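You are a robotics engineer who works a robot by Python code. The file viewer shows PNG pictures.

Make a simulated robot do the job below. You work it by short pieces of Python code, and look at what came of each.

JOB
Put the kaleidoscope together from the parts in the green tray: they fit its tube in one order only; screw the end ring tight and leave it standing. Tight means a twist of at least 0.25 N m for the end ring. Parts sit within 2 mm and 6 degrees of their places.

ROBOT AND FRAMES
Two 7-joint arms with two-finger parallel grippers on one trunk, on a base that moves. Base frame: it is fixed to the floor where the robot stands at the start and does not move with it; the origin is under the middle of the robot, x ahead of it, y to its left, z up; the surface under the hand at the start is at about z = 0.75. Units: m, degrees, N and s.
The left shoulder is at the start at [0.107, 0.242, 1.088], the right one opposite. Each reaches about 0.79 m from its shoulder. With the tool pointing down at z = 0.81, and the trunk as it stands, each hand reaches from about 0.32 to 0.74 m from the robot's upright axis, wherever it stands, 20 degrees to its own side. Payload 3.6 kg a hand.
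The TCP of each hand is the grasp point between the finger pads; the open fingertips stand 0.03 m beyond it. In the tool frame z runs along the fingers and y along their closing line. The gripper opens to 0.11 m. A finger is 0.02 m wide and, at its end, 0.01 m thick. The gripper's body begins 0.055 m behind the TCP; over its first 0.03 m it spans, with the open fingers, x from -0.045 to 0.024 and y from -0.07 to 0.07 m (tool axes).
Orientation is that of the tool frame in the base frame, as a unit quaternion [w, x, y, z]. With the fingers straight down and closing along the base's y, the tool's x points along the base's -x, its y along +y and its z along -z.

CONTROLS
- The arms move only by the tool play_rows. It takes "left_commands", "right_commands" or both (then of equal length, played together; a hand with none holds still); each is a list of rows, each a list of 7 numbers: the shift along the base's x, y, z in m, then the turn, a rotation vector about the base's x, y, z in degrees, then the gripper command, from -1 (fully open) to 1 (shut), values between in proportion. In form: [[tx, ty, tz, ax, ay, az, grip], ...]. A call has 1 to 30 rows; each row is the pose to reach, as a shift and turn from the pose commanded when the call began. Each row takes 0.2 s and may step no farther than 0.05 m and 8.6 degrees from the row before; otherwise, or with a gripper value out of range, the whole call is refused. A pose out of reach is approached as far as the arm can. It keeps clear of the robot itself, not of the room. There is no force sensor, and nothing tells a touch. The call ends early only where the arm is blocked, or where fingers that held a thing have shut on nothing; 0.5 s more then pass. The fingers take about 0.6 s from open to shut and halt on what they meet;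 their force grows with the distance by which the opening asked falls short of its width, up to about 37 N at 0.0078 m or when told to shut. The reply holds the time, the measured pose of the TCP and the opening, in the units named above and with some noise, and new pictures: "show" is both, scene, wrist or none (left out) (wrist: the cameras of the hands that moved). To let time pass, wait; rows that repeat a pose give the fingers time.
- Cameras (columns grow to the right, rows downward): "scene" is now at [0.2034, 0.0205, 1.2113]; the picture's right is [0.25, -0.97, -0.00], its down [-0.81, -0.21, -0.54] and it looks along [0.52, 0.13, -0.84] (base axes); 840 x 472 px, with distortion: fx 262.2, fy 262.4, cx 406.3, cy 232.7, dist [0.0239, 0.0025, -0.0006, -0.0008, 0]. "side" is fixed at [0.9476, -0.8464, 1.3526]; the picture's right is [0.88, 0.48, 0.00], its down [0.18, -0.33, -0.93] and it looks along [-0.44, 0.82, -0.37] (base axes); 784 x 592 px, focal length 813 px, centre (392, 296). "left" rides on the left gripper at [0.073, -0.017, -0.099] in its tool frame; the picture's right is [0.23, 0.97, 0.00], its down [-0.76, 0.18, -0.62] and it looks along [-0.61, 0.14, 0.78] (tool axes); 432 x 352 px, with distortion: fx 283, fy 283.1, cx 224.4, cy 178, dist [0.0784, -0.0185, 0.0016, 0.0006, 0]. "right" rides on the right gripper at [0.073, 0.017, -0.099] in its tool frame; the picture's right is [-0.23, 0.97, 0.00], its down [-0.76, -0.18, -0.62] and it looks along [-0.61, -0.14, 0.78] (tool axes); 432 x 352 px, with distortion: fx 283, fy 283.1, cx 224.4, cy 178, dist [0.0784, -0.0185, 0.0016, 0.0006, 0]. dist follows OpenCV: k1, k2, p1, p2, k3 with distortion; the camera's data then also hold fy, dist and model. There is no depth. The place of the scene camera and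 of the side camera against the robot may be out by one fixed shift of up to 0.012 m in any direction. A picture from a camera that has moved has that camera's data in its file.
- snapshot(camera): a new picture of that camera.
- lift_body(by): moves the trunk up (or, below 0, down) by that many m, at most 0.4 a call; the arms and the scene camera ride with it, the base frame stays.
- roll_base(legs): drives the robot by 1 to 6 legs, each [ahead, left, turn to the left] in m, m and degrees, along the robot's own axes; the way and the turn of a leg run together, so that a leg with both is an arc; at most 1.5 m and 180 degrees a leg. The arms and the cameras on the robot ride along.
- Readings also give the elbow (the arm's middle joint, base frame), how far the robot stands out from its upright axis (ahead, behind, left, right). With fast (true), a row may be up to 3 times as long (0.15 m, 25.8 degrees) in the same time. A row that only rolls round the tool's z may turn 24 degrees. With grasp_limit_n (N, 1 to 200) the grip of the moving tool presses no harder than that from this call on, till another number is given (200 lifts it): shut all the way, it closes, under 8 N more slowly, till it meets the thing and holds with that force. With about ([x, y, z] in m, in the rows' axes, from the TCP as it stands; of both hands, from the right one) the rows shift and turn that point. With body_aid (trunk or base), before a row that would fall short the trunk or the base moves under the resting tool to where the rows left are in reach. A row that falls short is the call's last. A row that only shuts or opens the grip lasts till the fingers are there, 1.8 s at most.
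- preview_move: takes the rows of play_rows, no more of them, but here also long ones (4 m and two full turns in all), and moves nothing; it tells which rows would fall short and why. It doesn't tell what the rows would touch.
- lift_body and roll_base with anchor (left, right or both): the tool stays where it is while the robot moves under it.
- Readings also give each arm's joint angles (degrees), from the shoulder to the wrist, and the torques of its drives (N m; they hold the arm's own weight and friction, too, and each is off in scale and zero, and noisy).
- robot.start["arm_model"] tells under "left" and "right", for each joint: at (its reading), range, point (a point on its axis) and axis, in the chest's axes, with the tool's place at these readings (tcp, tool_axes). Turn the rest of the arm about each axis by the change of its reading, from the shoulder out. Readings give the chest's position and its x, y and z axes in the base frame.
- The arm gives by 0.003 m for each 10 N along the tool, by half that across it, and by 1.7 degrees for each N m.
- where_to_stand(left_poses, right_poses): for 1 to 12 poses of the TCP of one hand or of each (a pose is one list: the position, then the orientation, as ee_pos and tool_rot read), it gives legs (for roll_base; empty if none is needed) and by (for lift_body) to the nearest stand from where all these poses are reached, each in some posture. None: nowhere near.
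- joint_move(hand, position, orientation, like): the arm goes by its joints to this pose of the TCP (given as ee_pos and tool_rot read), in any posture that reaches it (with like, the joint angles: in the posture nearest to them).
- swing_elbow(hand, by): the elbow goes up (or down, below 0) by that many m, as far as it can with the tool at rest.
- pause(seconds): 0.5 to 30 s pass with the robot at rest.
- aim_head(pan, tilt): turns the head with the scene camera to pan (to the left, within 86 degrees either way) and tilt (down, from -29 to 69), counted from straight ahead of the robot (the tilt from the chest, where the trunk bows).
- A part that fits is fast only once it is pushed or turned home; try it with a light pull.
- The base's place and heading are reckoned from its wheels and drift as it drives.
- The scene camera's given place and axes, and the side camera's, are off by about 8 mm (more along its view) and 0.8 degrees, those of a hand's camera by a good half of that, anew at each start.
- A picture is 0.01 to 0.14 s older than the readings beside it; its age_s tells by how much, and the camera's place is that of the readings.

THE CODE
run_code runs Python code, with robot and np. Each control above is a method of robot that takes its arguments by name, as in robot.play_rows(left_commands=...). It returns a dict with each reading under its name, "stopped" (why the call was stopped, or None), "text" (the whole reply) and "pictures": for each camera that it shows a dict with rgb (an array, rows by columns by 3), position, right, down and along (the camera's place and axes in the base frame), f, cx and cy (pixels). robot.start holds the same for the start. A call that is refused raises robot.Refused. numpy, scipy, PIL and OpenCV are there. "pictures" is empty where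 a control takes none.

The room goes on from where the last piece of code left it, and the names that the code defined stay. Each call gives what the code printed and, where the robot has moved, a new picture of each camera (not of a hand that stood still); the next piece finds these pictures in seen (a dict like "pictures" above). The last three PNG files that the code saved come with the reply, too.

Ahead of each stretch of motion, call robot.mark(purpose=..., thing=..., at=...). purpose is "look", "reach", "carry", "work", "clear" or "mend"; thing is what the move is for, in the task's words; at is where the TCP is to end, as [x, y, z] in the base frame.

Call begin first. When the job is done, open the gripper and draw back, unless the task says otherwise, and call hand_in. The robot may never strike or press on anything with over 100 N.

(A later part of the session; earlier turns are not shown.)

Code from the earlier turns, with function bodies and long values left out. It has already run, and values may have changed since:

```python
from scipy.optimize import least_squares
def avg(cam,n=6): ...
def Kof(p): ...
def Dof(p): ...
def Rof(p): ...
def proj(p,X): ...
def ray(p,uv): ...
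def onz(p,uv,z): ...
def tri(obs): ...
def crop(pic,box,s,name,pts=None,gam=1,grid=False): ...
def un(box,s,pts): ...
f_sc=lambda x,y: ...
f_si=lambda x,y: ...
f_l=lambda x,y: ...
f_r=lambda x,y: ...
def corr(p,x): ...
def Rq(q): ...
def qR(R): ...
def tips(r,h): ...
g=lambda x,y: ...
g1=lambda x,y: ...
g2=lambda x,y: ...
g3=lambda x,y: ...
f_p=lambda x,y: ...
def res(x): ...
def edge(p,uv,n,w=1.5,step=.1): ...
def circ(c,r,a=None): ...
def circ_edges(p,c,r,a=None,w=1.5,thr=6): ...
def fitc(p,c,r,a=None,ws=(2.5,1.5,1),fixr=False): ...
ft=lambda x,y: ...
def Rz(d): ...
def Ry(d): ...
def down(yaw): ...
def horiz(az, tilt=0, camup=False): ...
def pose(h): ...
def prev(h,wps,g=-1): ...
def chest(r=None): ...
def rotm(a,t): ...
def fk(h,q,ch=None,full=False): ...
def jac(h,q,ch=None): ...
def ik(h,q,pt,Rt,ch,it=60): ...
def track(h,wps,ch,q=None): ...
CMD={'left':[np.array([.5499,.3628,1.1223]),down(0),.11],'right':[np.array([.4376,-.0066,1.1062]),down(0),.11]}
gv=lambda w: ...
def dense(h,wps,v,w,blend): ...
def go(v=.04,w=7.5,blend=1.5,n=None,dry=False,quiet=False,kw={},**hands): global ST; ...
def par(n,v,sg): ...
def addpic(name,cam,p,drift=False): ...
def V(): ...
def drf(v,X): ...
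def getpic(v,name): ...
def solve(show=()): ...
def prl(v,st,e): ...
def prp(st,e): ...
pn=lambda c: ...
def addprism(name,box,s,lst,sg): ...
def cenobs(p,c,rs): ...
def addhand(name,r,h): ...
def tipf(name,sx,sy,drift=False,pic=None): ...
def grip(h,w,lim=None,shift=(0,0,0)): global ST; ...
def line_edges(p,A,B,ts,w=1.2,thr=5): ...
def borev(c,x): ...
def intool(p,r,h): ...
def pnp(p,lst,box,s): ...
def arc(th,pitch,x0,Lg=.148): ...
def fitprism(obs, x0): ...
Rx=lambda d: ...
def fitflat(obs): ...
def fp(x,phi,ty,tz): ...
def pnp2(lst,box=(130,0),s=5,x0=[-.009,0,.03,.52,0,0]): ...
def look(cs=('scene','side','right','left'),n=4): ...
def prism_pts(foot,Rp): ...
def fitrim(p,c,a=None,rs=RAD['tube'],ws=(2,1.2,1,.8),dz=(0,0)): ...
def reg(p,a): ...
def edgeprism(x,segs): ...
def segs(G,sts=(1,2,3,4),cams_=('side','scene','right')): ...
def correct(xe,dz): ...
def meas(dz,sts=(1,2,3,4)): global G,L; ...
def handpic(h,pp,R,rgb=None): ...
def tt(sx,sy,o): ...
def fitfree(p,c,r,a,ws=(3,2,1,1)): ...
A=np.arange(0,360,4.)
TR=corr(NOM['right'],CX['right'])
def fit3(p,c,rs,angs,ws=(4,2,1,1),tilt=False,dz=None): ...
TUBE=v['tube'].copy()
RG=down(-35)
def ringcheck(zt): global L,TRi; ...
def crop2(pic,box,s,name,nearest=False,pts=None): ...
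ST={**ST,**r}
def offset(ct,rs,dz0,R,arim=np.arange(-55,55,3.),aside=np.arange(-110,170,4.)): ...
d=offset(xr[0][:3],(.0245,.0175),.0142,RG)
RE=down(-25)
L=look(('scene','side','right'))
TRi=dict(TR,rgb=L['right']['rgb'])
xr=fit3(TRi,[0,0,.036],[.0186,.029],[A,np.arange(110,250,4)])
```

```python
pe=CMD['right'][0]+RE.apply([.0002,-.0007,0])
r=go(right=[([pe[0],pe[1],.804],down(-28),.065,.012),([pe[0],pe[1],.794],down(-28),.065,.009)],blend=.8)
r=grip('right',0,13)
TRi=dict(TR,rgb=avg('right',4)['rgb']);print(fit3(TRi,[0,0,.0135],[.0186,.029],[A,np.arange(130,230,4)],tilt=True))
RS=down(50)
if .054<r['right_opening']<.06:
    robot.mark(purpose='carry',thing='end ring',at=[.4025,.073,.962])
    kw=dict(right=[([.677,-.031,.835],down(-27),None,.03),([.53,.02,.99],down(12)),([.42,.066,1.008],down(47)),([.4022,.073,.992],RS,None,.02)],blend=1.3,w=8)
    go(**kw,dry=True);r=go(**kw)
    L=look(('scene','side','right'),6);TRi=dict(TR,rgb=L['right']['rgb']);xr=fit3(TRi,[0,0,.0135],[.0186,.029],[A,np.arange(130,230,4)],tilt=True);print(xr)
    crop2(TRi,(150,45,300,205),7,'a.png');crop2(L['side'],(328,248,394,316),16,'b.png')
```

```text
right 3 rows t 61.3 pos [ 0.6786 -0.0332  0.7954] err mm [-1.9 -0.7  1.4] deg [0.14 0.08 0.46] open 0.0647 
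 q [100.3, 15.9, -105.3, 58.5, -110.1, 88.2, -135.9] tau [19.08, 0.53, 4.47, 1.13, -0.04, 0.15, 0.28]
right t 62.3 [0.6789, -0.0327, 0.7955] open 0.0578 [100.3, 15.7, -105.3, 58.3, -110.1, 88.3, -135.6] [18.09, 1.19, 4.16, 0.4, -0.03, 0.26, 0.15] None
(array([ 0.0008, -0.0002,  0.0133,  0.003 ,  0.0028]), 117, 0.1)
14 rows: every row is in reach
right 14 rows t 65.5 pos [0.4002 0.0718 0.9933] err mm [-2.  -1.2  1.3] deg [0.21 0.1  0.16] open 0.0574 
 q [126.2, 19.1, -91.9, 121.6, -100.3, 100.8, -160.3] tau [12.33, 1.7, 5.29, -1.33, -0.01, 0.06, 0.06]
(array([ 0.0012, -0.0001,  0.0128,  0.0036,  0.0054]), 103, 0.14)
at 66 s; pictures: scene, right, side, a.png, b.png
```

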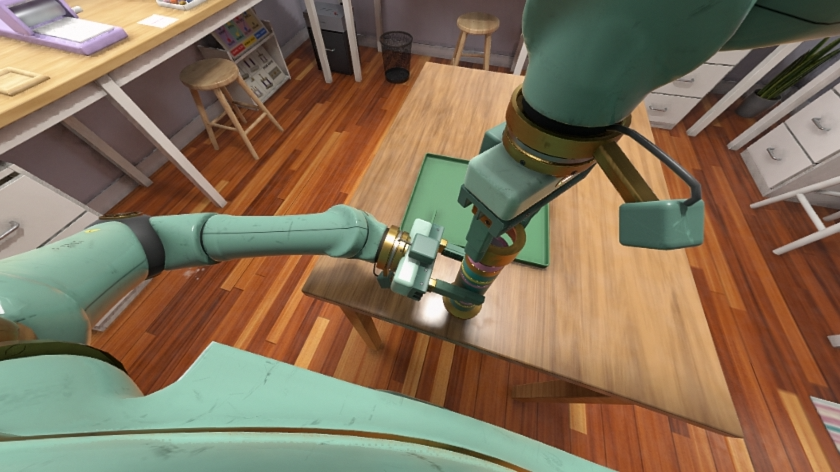

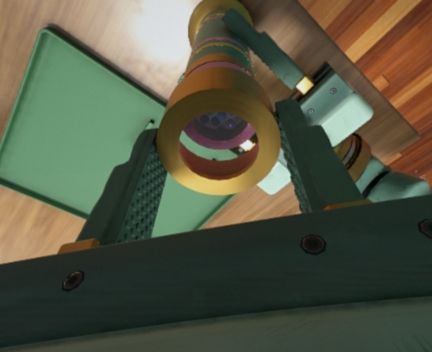

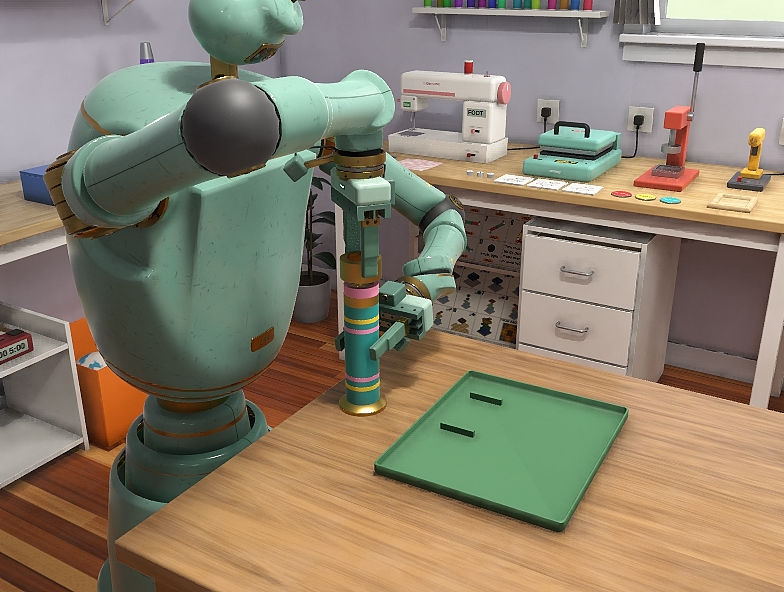

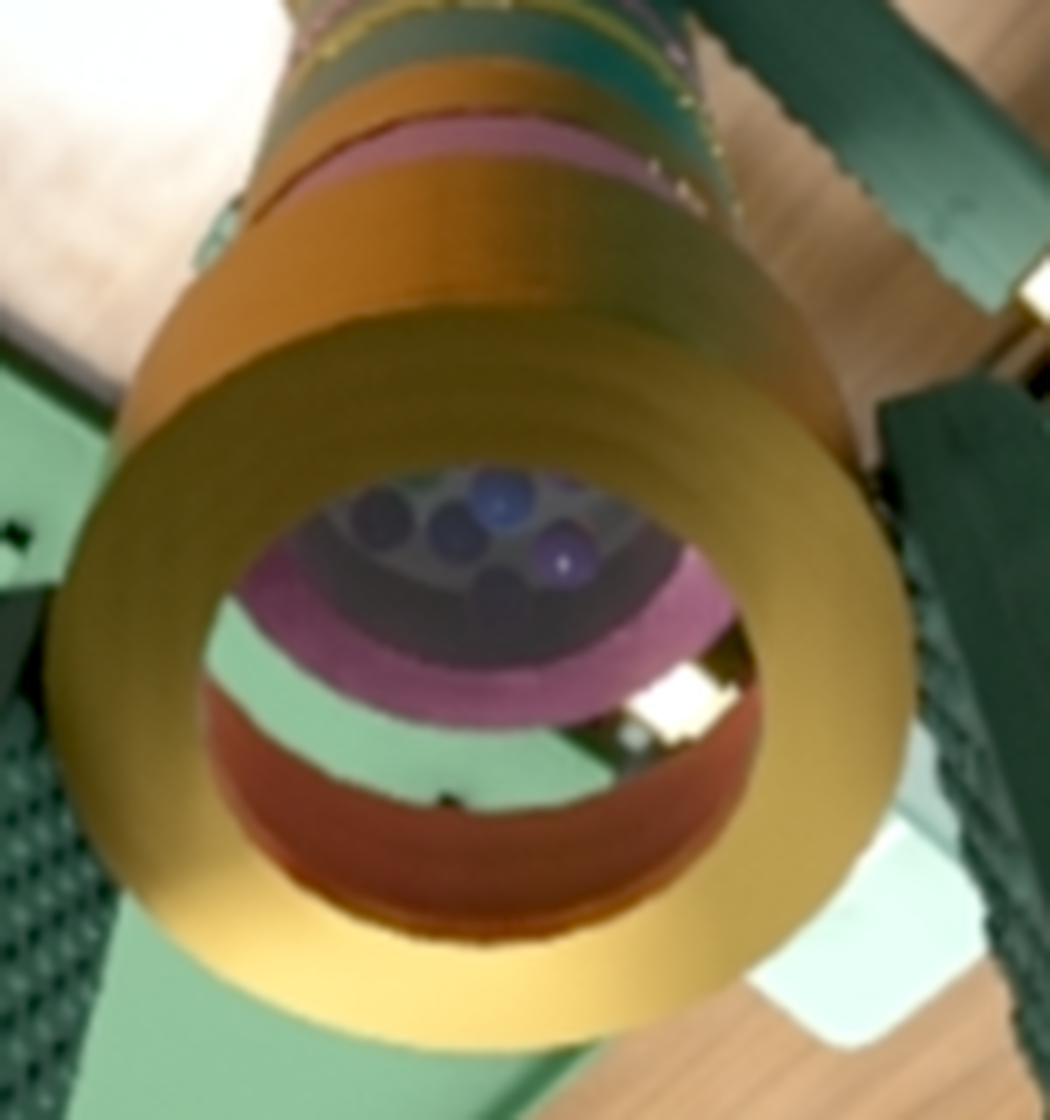

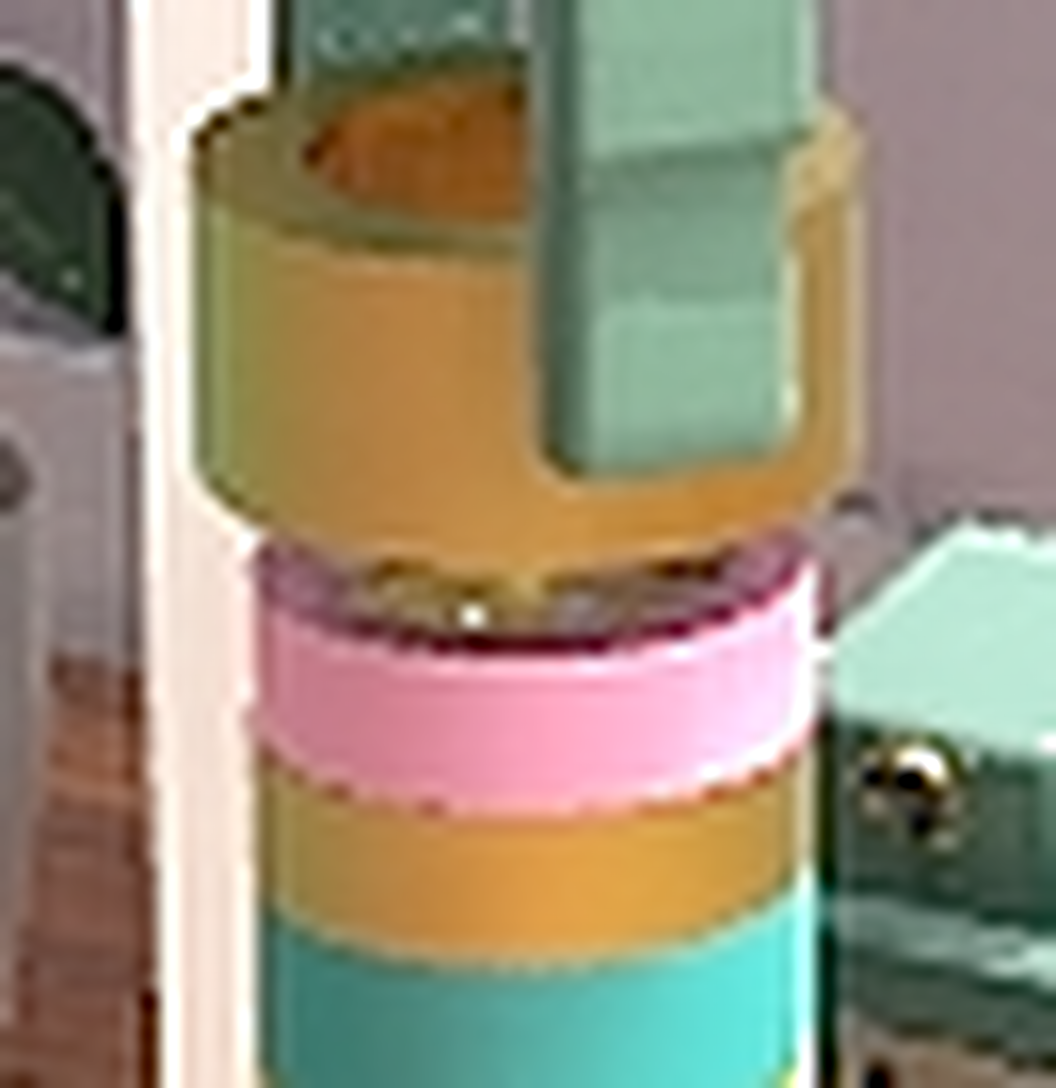

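```python
ER=np.array([.001,-.0001,.013])
for h in(.027,.028,.029): print(h,fitc(TRi,ER+[0,0,h],.029,np.arange(-55,50,3.),(2,1,1),True),fitc(TRi,ER+[0,0,h],.0257,np.arange(155,225,3.),(2,1,1),True))
def tubefit(z,far=np.arange(175,235,3.),near=True):
    x=fit3(TRi,[.001,0,z],[.0243,.0175,.0248],[far,np.arange(140,235,3.),np.arange(-45,55,3.)],dz=[0,0,.014+.0133],ws=(3,1.5,1,1));print('cell top in tool',x)
    crop2(TRi,(150,45,300,205),7,'a.png',pts=proj(TRi,np.r_[circ(x[0][:3],.0243),circ(x[0][:3],.0175),circ(x[0][:3]+[0,0,.0273],.0248,np.arange(-60,60,6))]));return x[0][:3]
c=tubefit(.0505);print((c-ER)*1e3,RS.apply(c-ER)*1e3)
```

```text
0.027 (array([ 0.0006, -0.    ,  0.029 ]), 31, 0.19) (array([ 0.0013, -0.0002,  0.0257]), 20, 0.19)
0.028 (array([ 0.0003, -0.0002,  0.029 ]), 30, 0.18) (array([ 0.0006, -0.0003,  0.0257]), 20, 0.16)
0.029 (array([0.0012, 0.001 , 0.029 ]), 18, 0.29) (array([-0.    , -0.0006,  0.0257]), 20, 0.17)
cell top in tool (array([ 0.0012, -0.0001,  0.0493,  0.    ,  0.    ]), 76, 0.21)
[ 0.1857  0.01   36.2955] [ -0.127   -0.1359 -36.2955]
at 66 s; pictures: a.png
```

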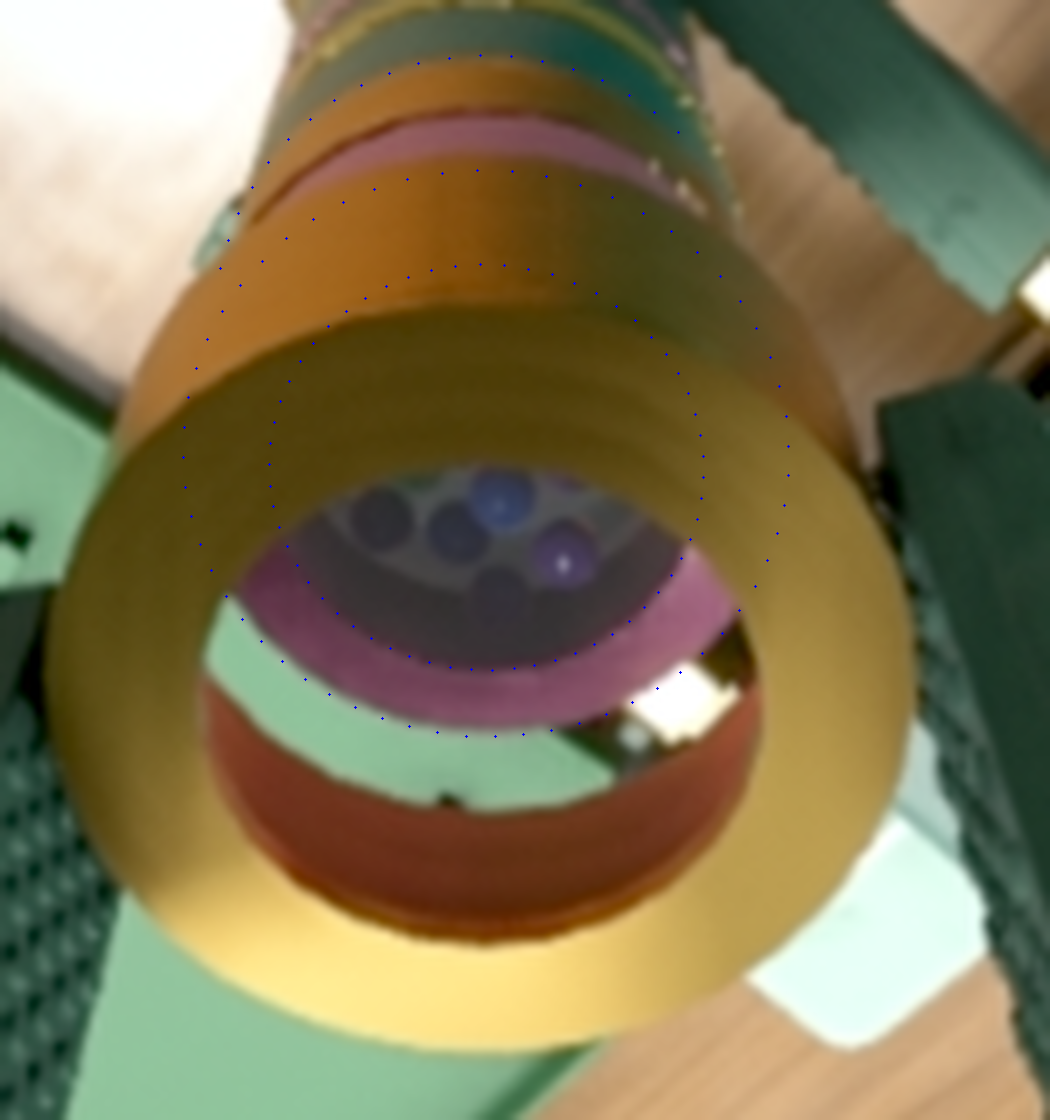

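```python
r=go(right=[(CMD['right'][0]+[.0003,0,-.021],RS,None,.007)],blend=1)
def ercheck(z):
    global L,TRi
    L=look(('scene','side','right'),5);TRi=dict(TR,rgb=L['right']['rgb']);xr=fit3(TRi,ER,[.0186,.029],[A,np.arange(130,230,4)],tilt=True,ws=(2,1,1));print('ring',xr)
    x=fit3(TRi,[.001,0,z],[.0175,.0248],[np.arange(130,245,3.),np.arange(-35,45,3.)],dz=[0,.0273],ws=(3,1.5,1,1));print('cell top in tool',x)
    crop2(TRi,(150,45,300,205),7,'a.png',pts=proj(TRi,np.r_[circ(x[0][:3],.0175),circ(x[0][:3]+[0,0,.0273],.0248,np.arange(-60,60,6))]));crop2(L['side'],(328,252,394,320),16,'b.png')
ercheck(.029)
```

```text
right 5 rows t 66.8 pos [0.4029 0.0722 0.9722] err mm [ 0.4 -0.8  1.2] deg [0.06 0.15 0.16] open 0.0574 
 q [124.0, 18.9, -93.8, 122.6, -102.6, 98.7, -158.5] tau [13.02, 0.77, 5.63, -1.46, 0.0, 0.2, 0.11]
ring (array([ 0.0008, -0.0002,  0.0134,  0.0026, -0.0052]), 110, 0.15)
cell top in tool (array([0.0018, 0.0006, 0.0285, 0.    , 0.    ]), 58, 0.11)
at 67 s; pictures: scene, right, side, a.png, b.png
```

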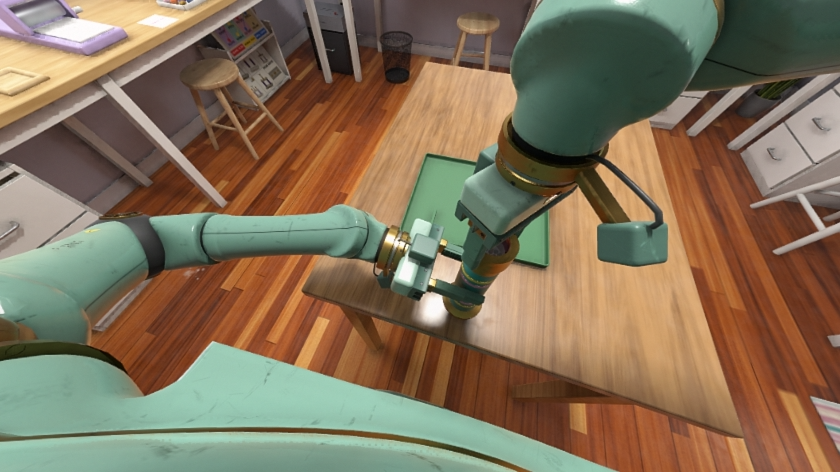

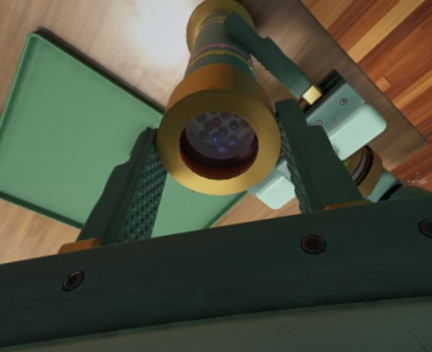

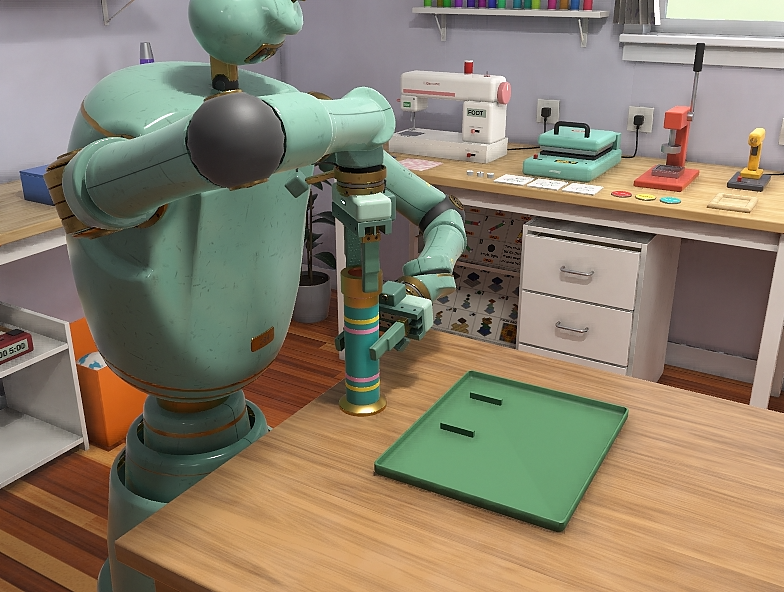

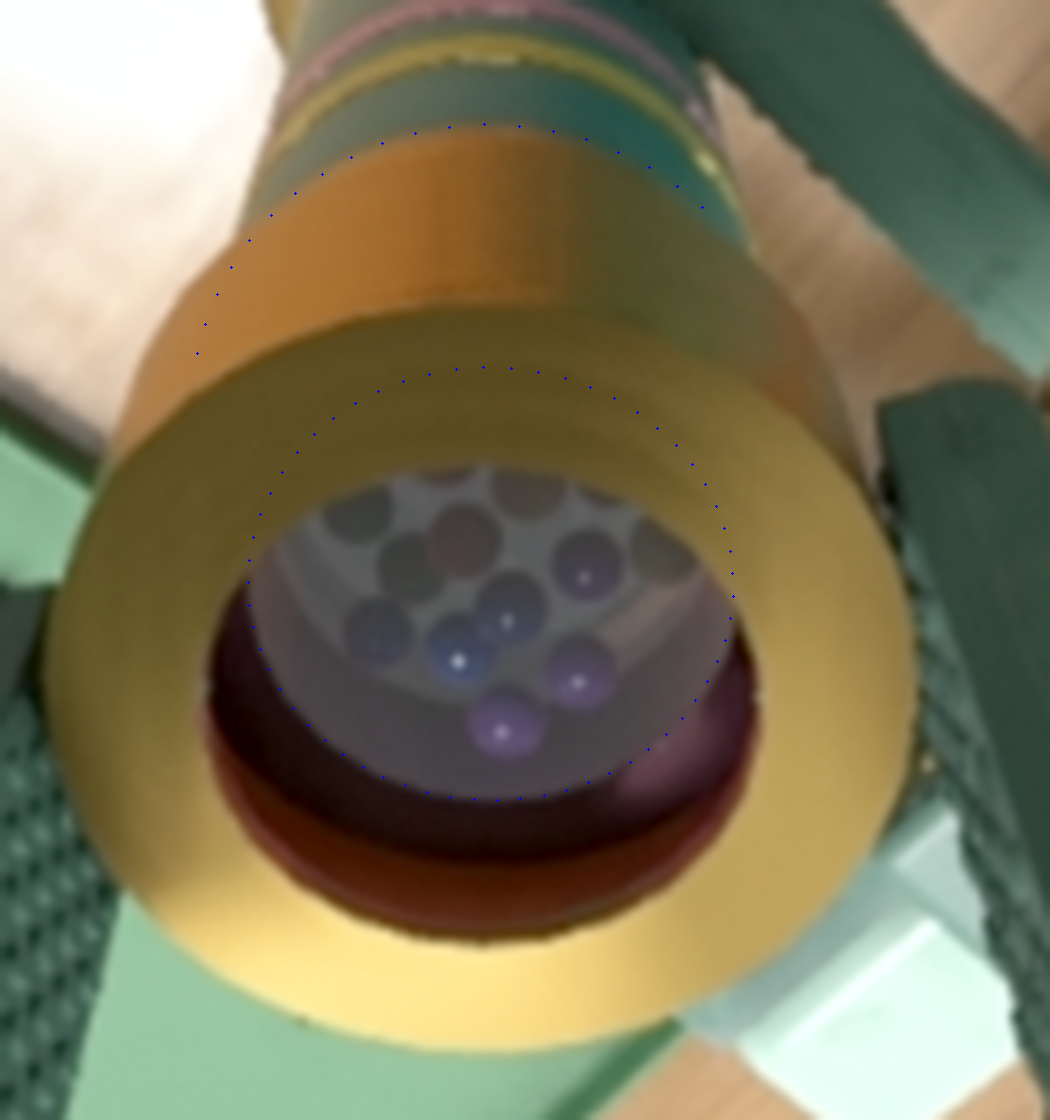

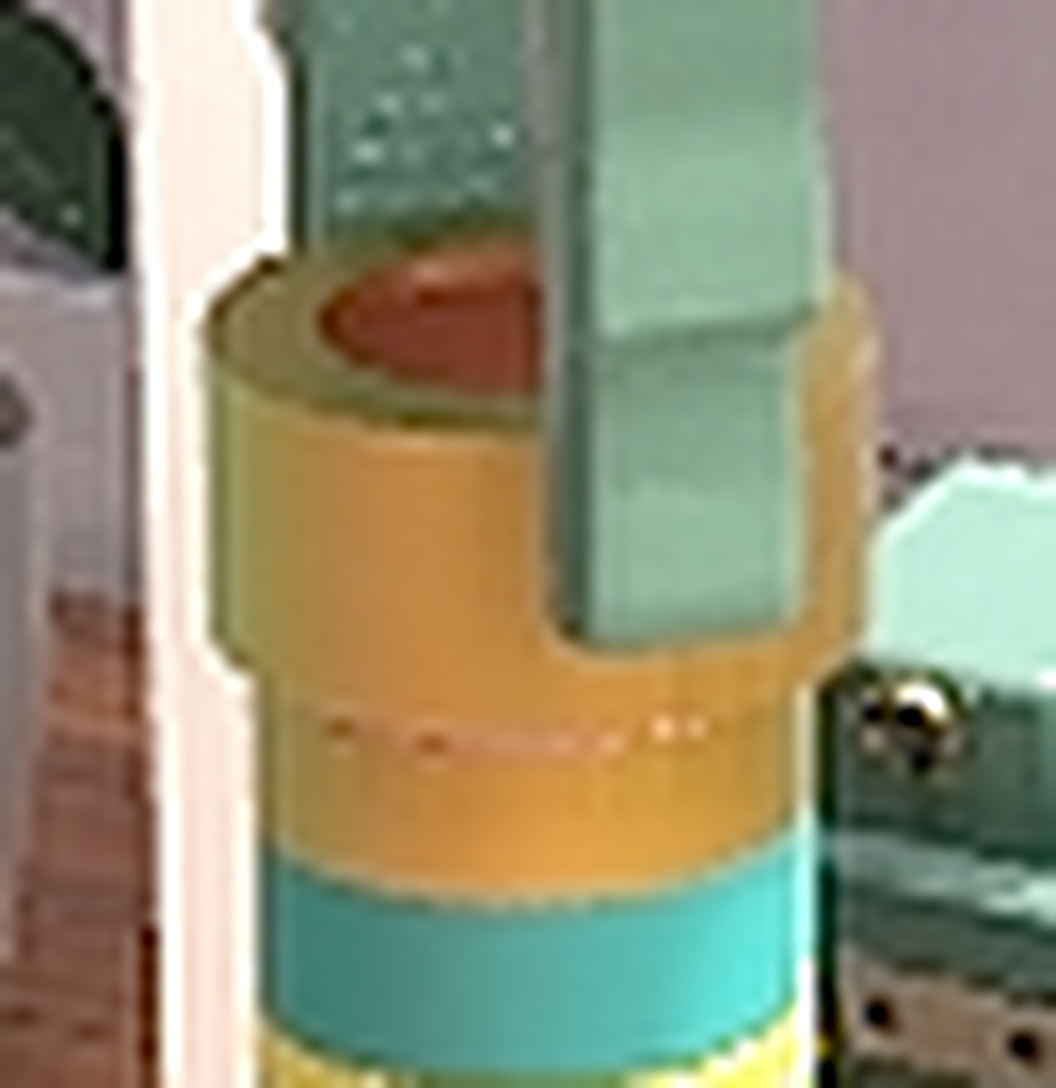

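```python
p1=CMD['right'][0]+RS.apply([.0006,.00065,0])
r=go(right=[(p1-[0,0,.0005],RS,None,.002),(p1-[0,0,.005],RS,None,.003)],blend=.5)
ercheck(.0245)
```

```text
right 3 rows t 67.9 pos [0.3992 0.0719 0.9653] err mm [-2.4 -1.1 -0.7] deg [0.01 0.26 0.16] open 0.0574 
 q [123.5, 18.8, -94.2, 123.2, -103.1, 98.2, -157.6] tau [12.89, 2.07, 5.0, -1.23, -0.14, 0.07, 0.19]
ring (array([ 0.0008, -0.0002,  0.0134,  0.0027, -0.0043]), 110, 0.11)
cell top in tool (array([ 0.0024, -0.0004,  0.0218,  0.    ,  0.    ]), 54, 0.1)
at 68 s; pictures: scene, right, side, a.png, b.png
```

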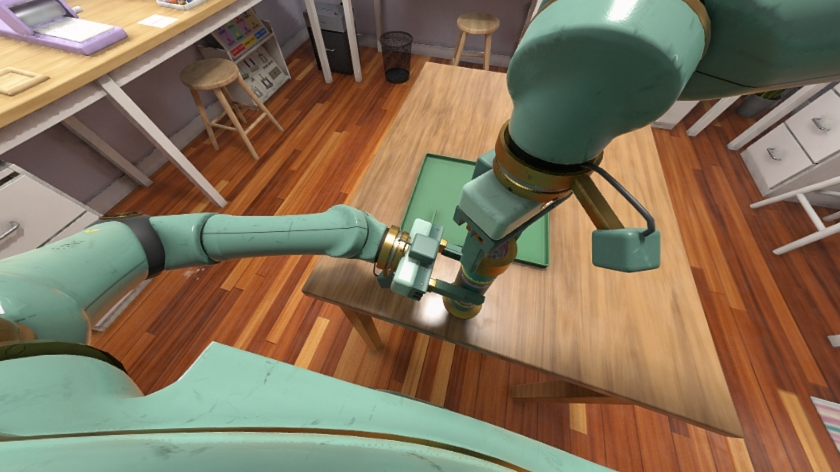

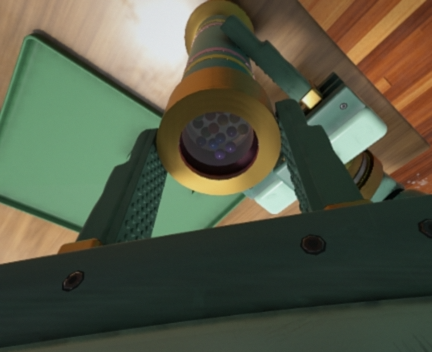

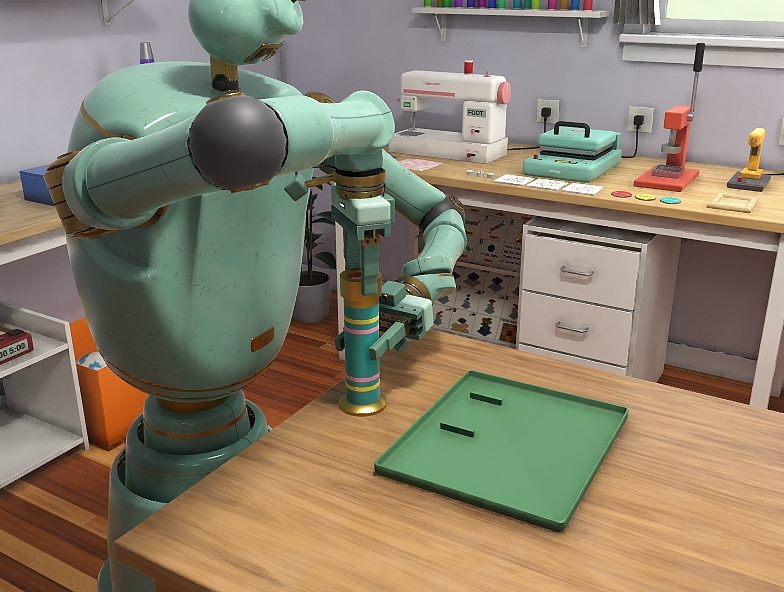

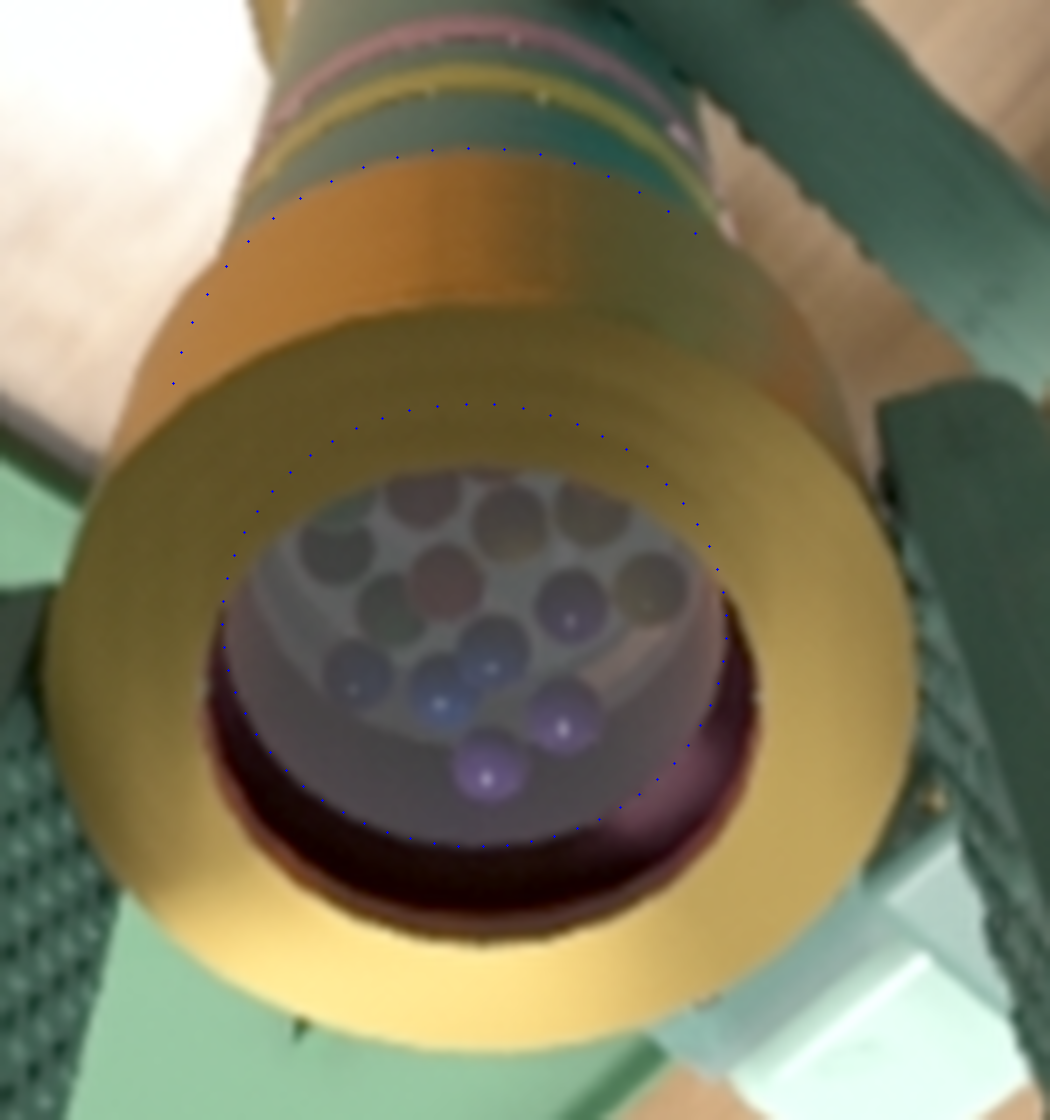

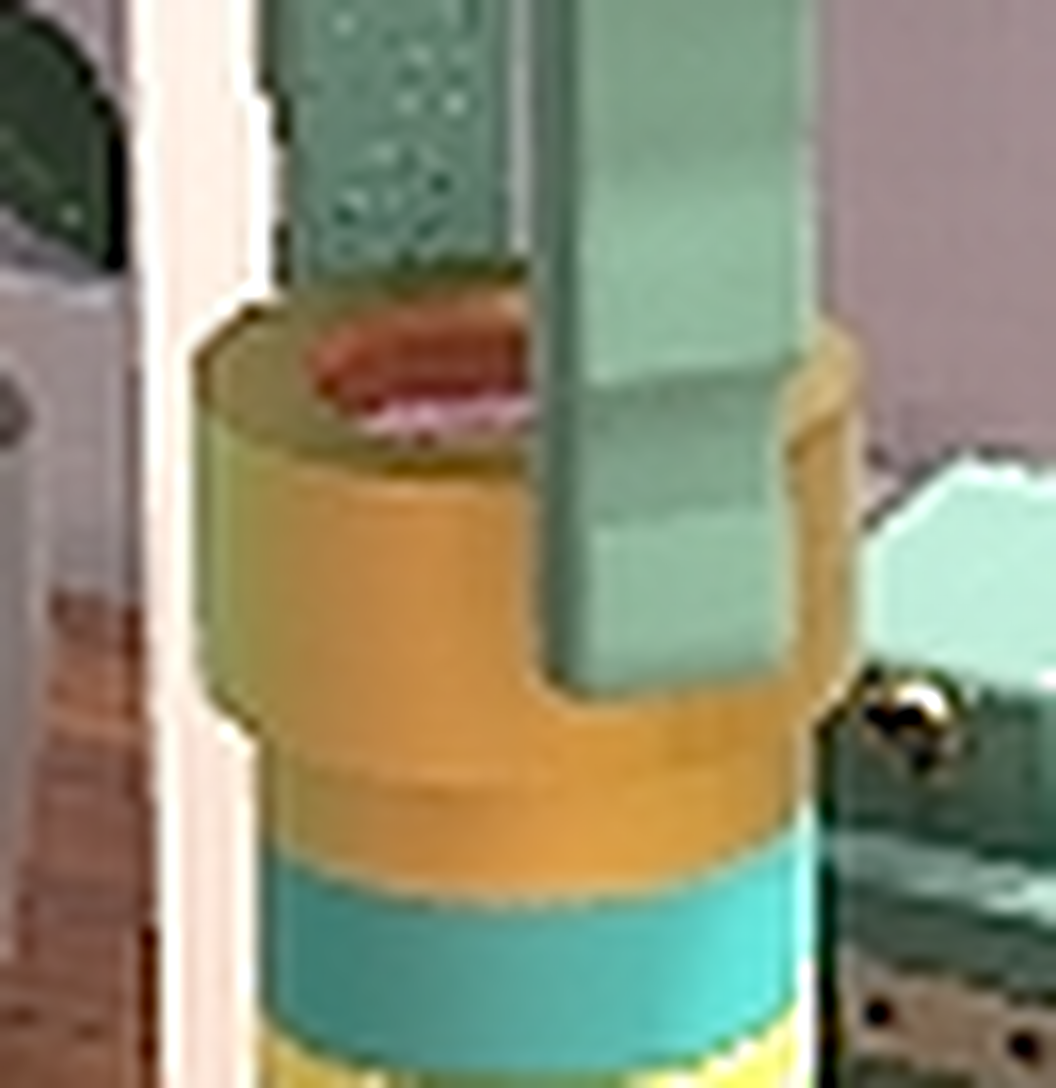

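```python
def depth(z,show=True,n=5):
    global L,TRi,ERn
    L=look(('side','right','left'),n);TRi=dict(TR,rgb=L['right']['rgb']);xr=fit3(TRi,ERn,[.0186,.029],[A,np.arange(130,230,4)],tilt=True,ws=(2,1,1));print('ring',xr)
    ERn=xr[0][:3];a0=np.arange(150,235,2.)
    for w in(2.5,1.2,.8):
        a,e,nn=circ_edges(TRi,[ERn[0],ERn[1],ERn[2]+z],.0175,a0,w)
        s_=least_squares(lambda x:((proj(TRi,circ(ERn+[0,x[1],x[0]],.0175,a))-e)*nn).sum(1),[z,0],loss='soft_l1',f_scale=.2,x_scale=.001);z=s_.x[0]
    print('cell top under ring top mm',s_.x*1e3,np.median(np.abs(s_.fun)))
    if show: crop2(TRi,(150,45,300,205),6,'a.png',pts=proj(TRi,circ(ERn+[0,s_.x[1],z],.0175)));crop2(L['side'],(328,252,394,320),16,'b.png')
    return z
ERn=ER.copy();z=depth(.0105,False)
r=go(right=[(CMD['right'][0]+[.0003,.0002,-.0042],RS,None,.0028)],blend=.5)
z=depth(.008)
```

```text
ring (array([ 0.0007, -0.0002,  0.0135,  0.0037, -0.005 ]), 111, 0.1)
cell top under ring top mm [10.7131 -0.5192] 0.08349638003231025
right 3 rows t 68.7 pos [0.3996 0.0728 0.9627] err mm [-2.3 -0.4  0.9] deg [-0.1   0.21  0.16] open 0.0574 
 q [123.1, 18.7, -94.6, 123.2, -103.5, 97.9, -157.5] tau [12.63, 1.24, 4.28, -1.3, -0.29, 0.12, 0.04]
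ring (array([ 0.0007, -0.0002,  0.0135,  0.0065, -0.0017]), 109, 0.12)
cell top under ring top mm [ 6.6485 -0.0303] 0.08765825076848471
at 69 s; pictures: scene, right, side, a.png, b.png
```

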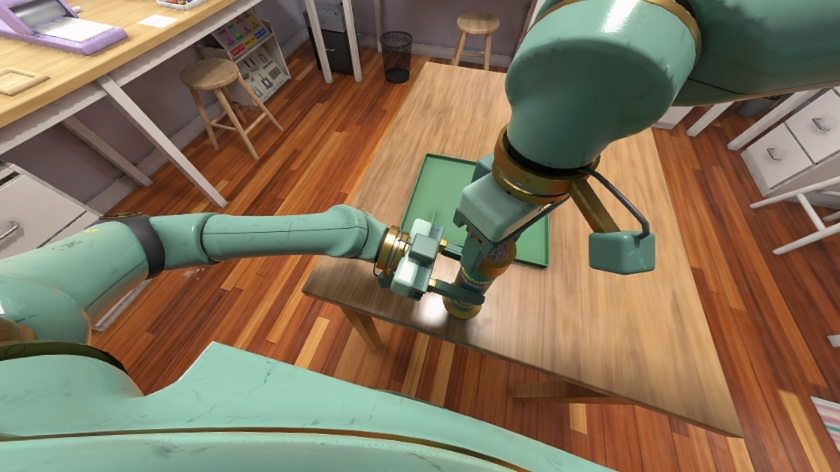

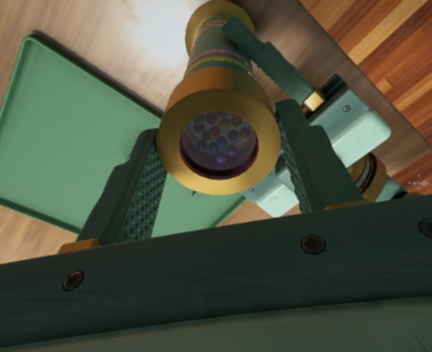

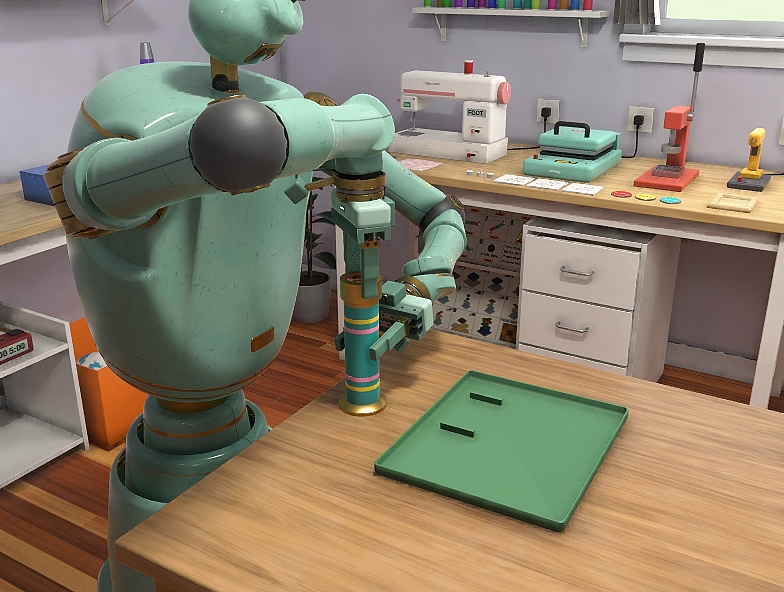

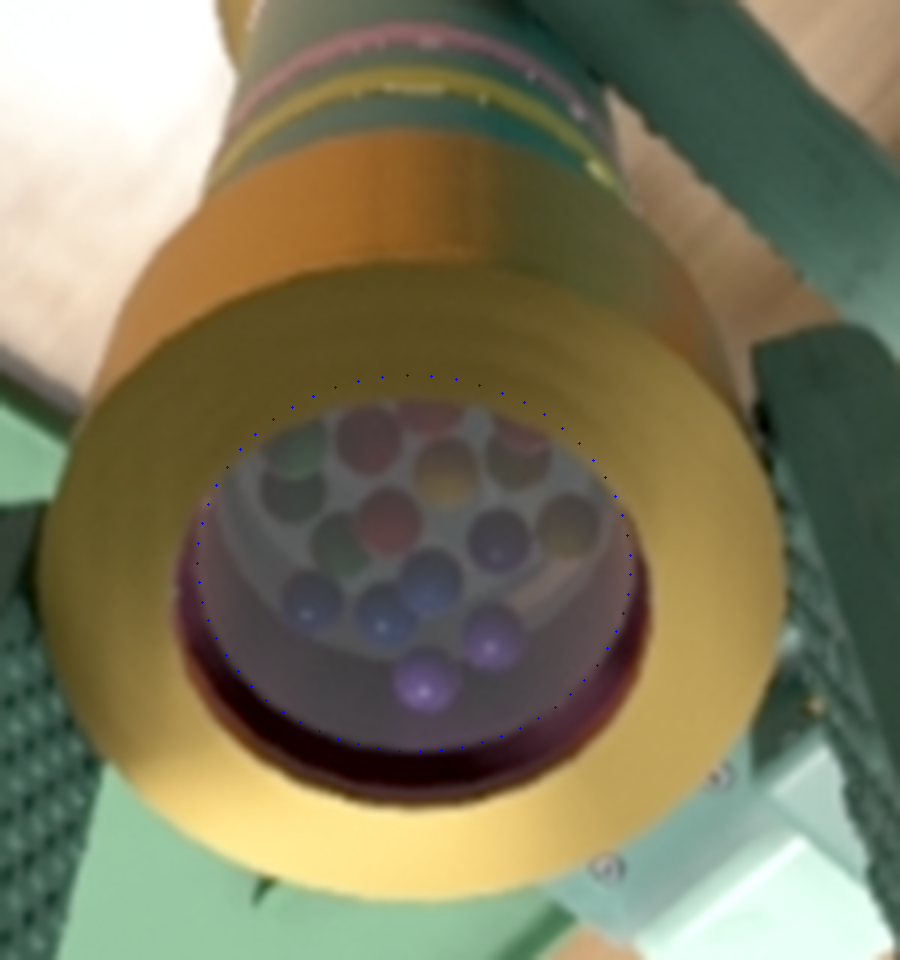

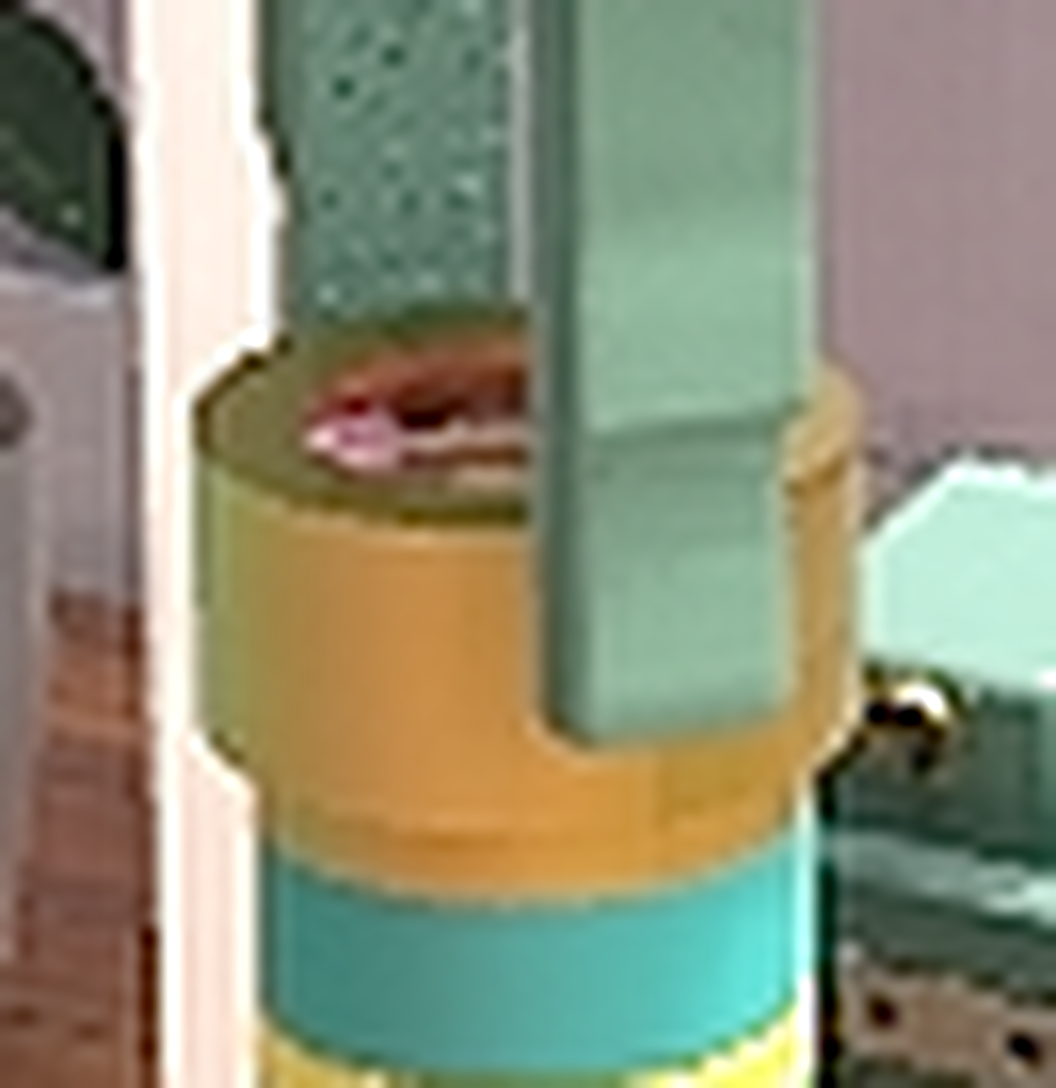

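```python
YAW=50.
def turn(da,dz,step=20,g=1,first=0,**kw):
    global YAW,ST
    n=int(np.ceil(abs(da)/step));e=np.array([.0003,0,0]);rows=[]
    for u in np.linspace(0,1,n+1)[1:]:
        d=down(YAW).apply(e)-down(YAW+da*u).apply(e)+[0,0,first+dz*u];rows.append([*map(float,d),0,0,float(da*u),g])
    r=robot.play_rows(right_commands=rows,**kw);ST={**ST,**r};YAW+=da;CMD['right'][0]=CMD['right'][0]+d;CMD['right'][1]=down(YAW)
    p,R=pose('right');print('yaw',YAW,'t',r['t'],'cmd',CMD['right'][0],'err',((p-CMD['right'][0])*1e3).round(1),(R*down(YAW).inv()).as_rotvec(degrees=True).round(2),r['right_opening'],'\n',r['right_joint angles'],r['right_joint torques'],'\n left',r['left_ee_pos'],r['left_joint torques'],r['stopped']);return r
robot.mark(purpose='work',thing='end ring',at=[.402,.073,.958])
r=turn(-90,-.0013,18,first=-.0012)
z=depth(.005)
```

```text
yaw -40.0 t 70.1 cmd [0.402  0.0727 0.9593] err [-2.5 -0.   2.9] [0.04 0.11 0.12] 0.0574 
 [116.4, 18.9, -88.5, 123.3, -111.1, 106.8, -69.8] [11.42, 0.82, 4.58, -0.67, -0.58, -0.24, 0.23] 
 left [0.4004, 0.0838, 0.8523] [9.65, -0.29, 4.22, 4.82, 0.01, 0.33, 0.1] None
ring (array([ 0.0012, -0.0002,  0.0127, -0.0042,  0.0088]), 102, 0.14)
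cell top under ring top mm [6.6655 0.3902] 0.09729534547540075
at 70 s; pictures: scene, right, side, a.png, b.png
```

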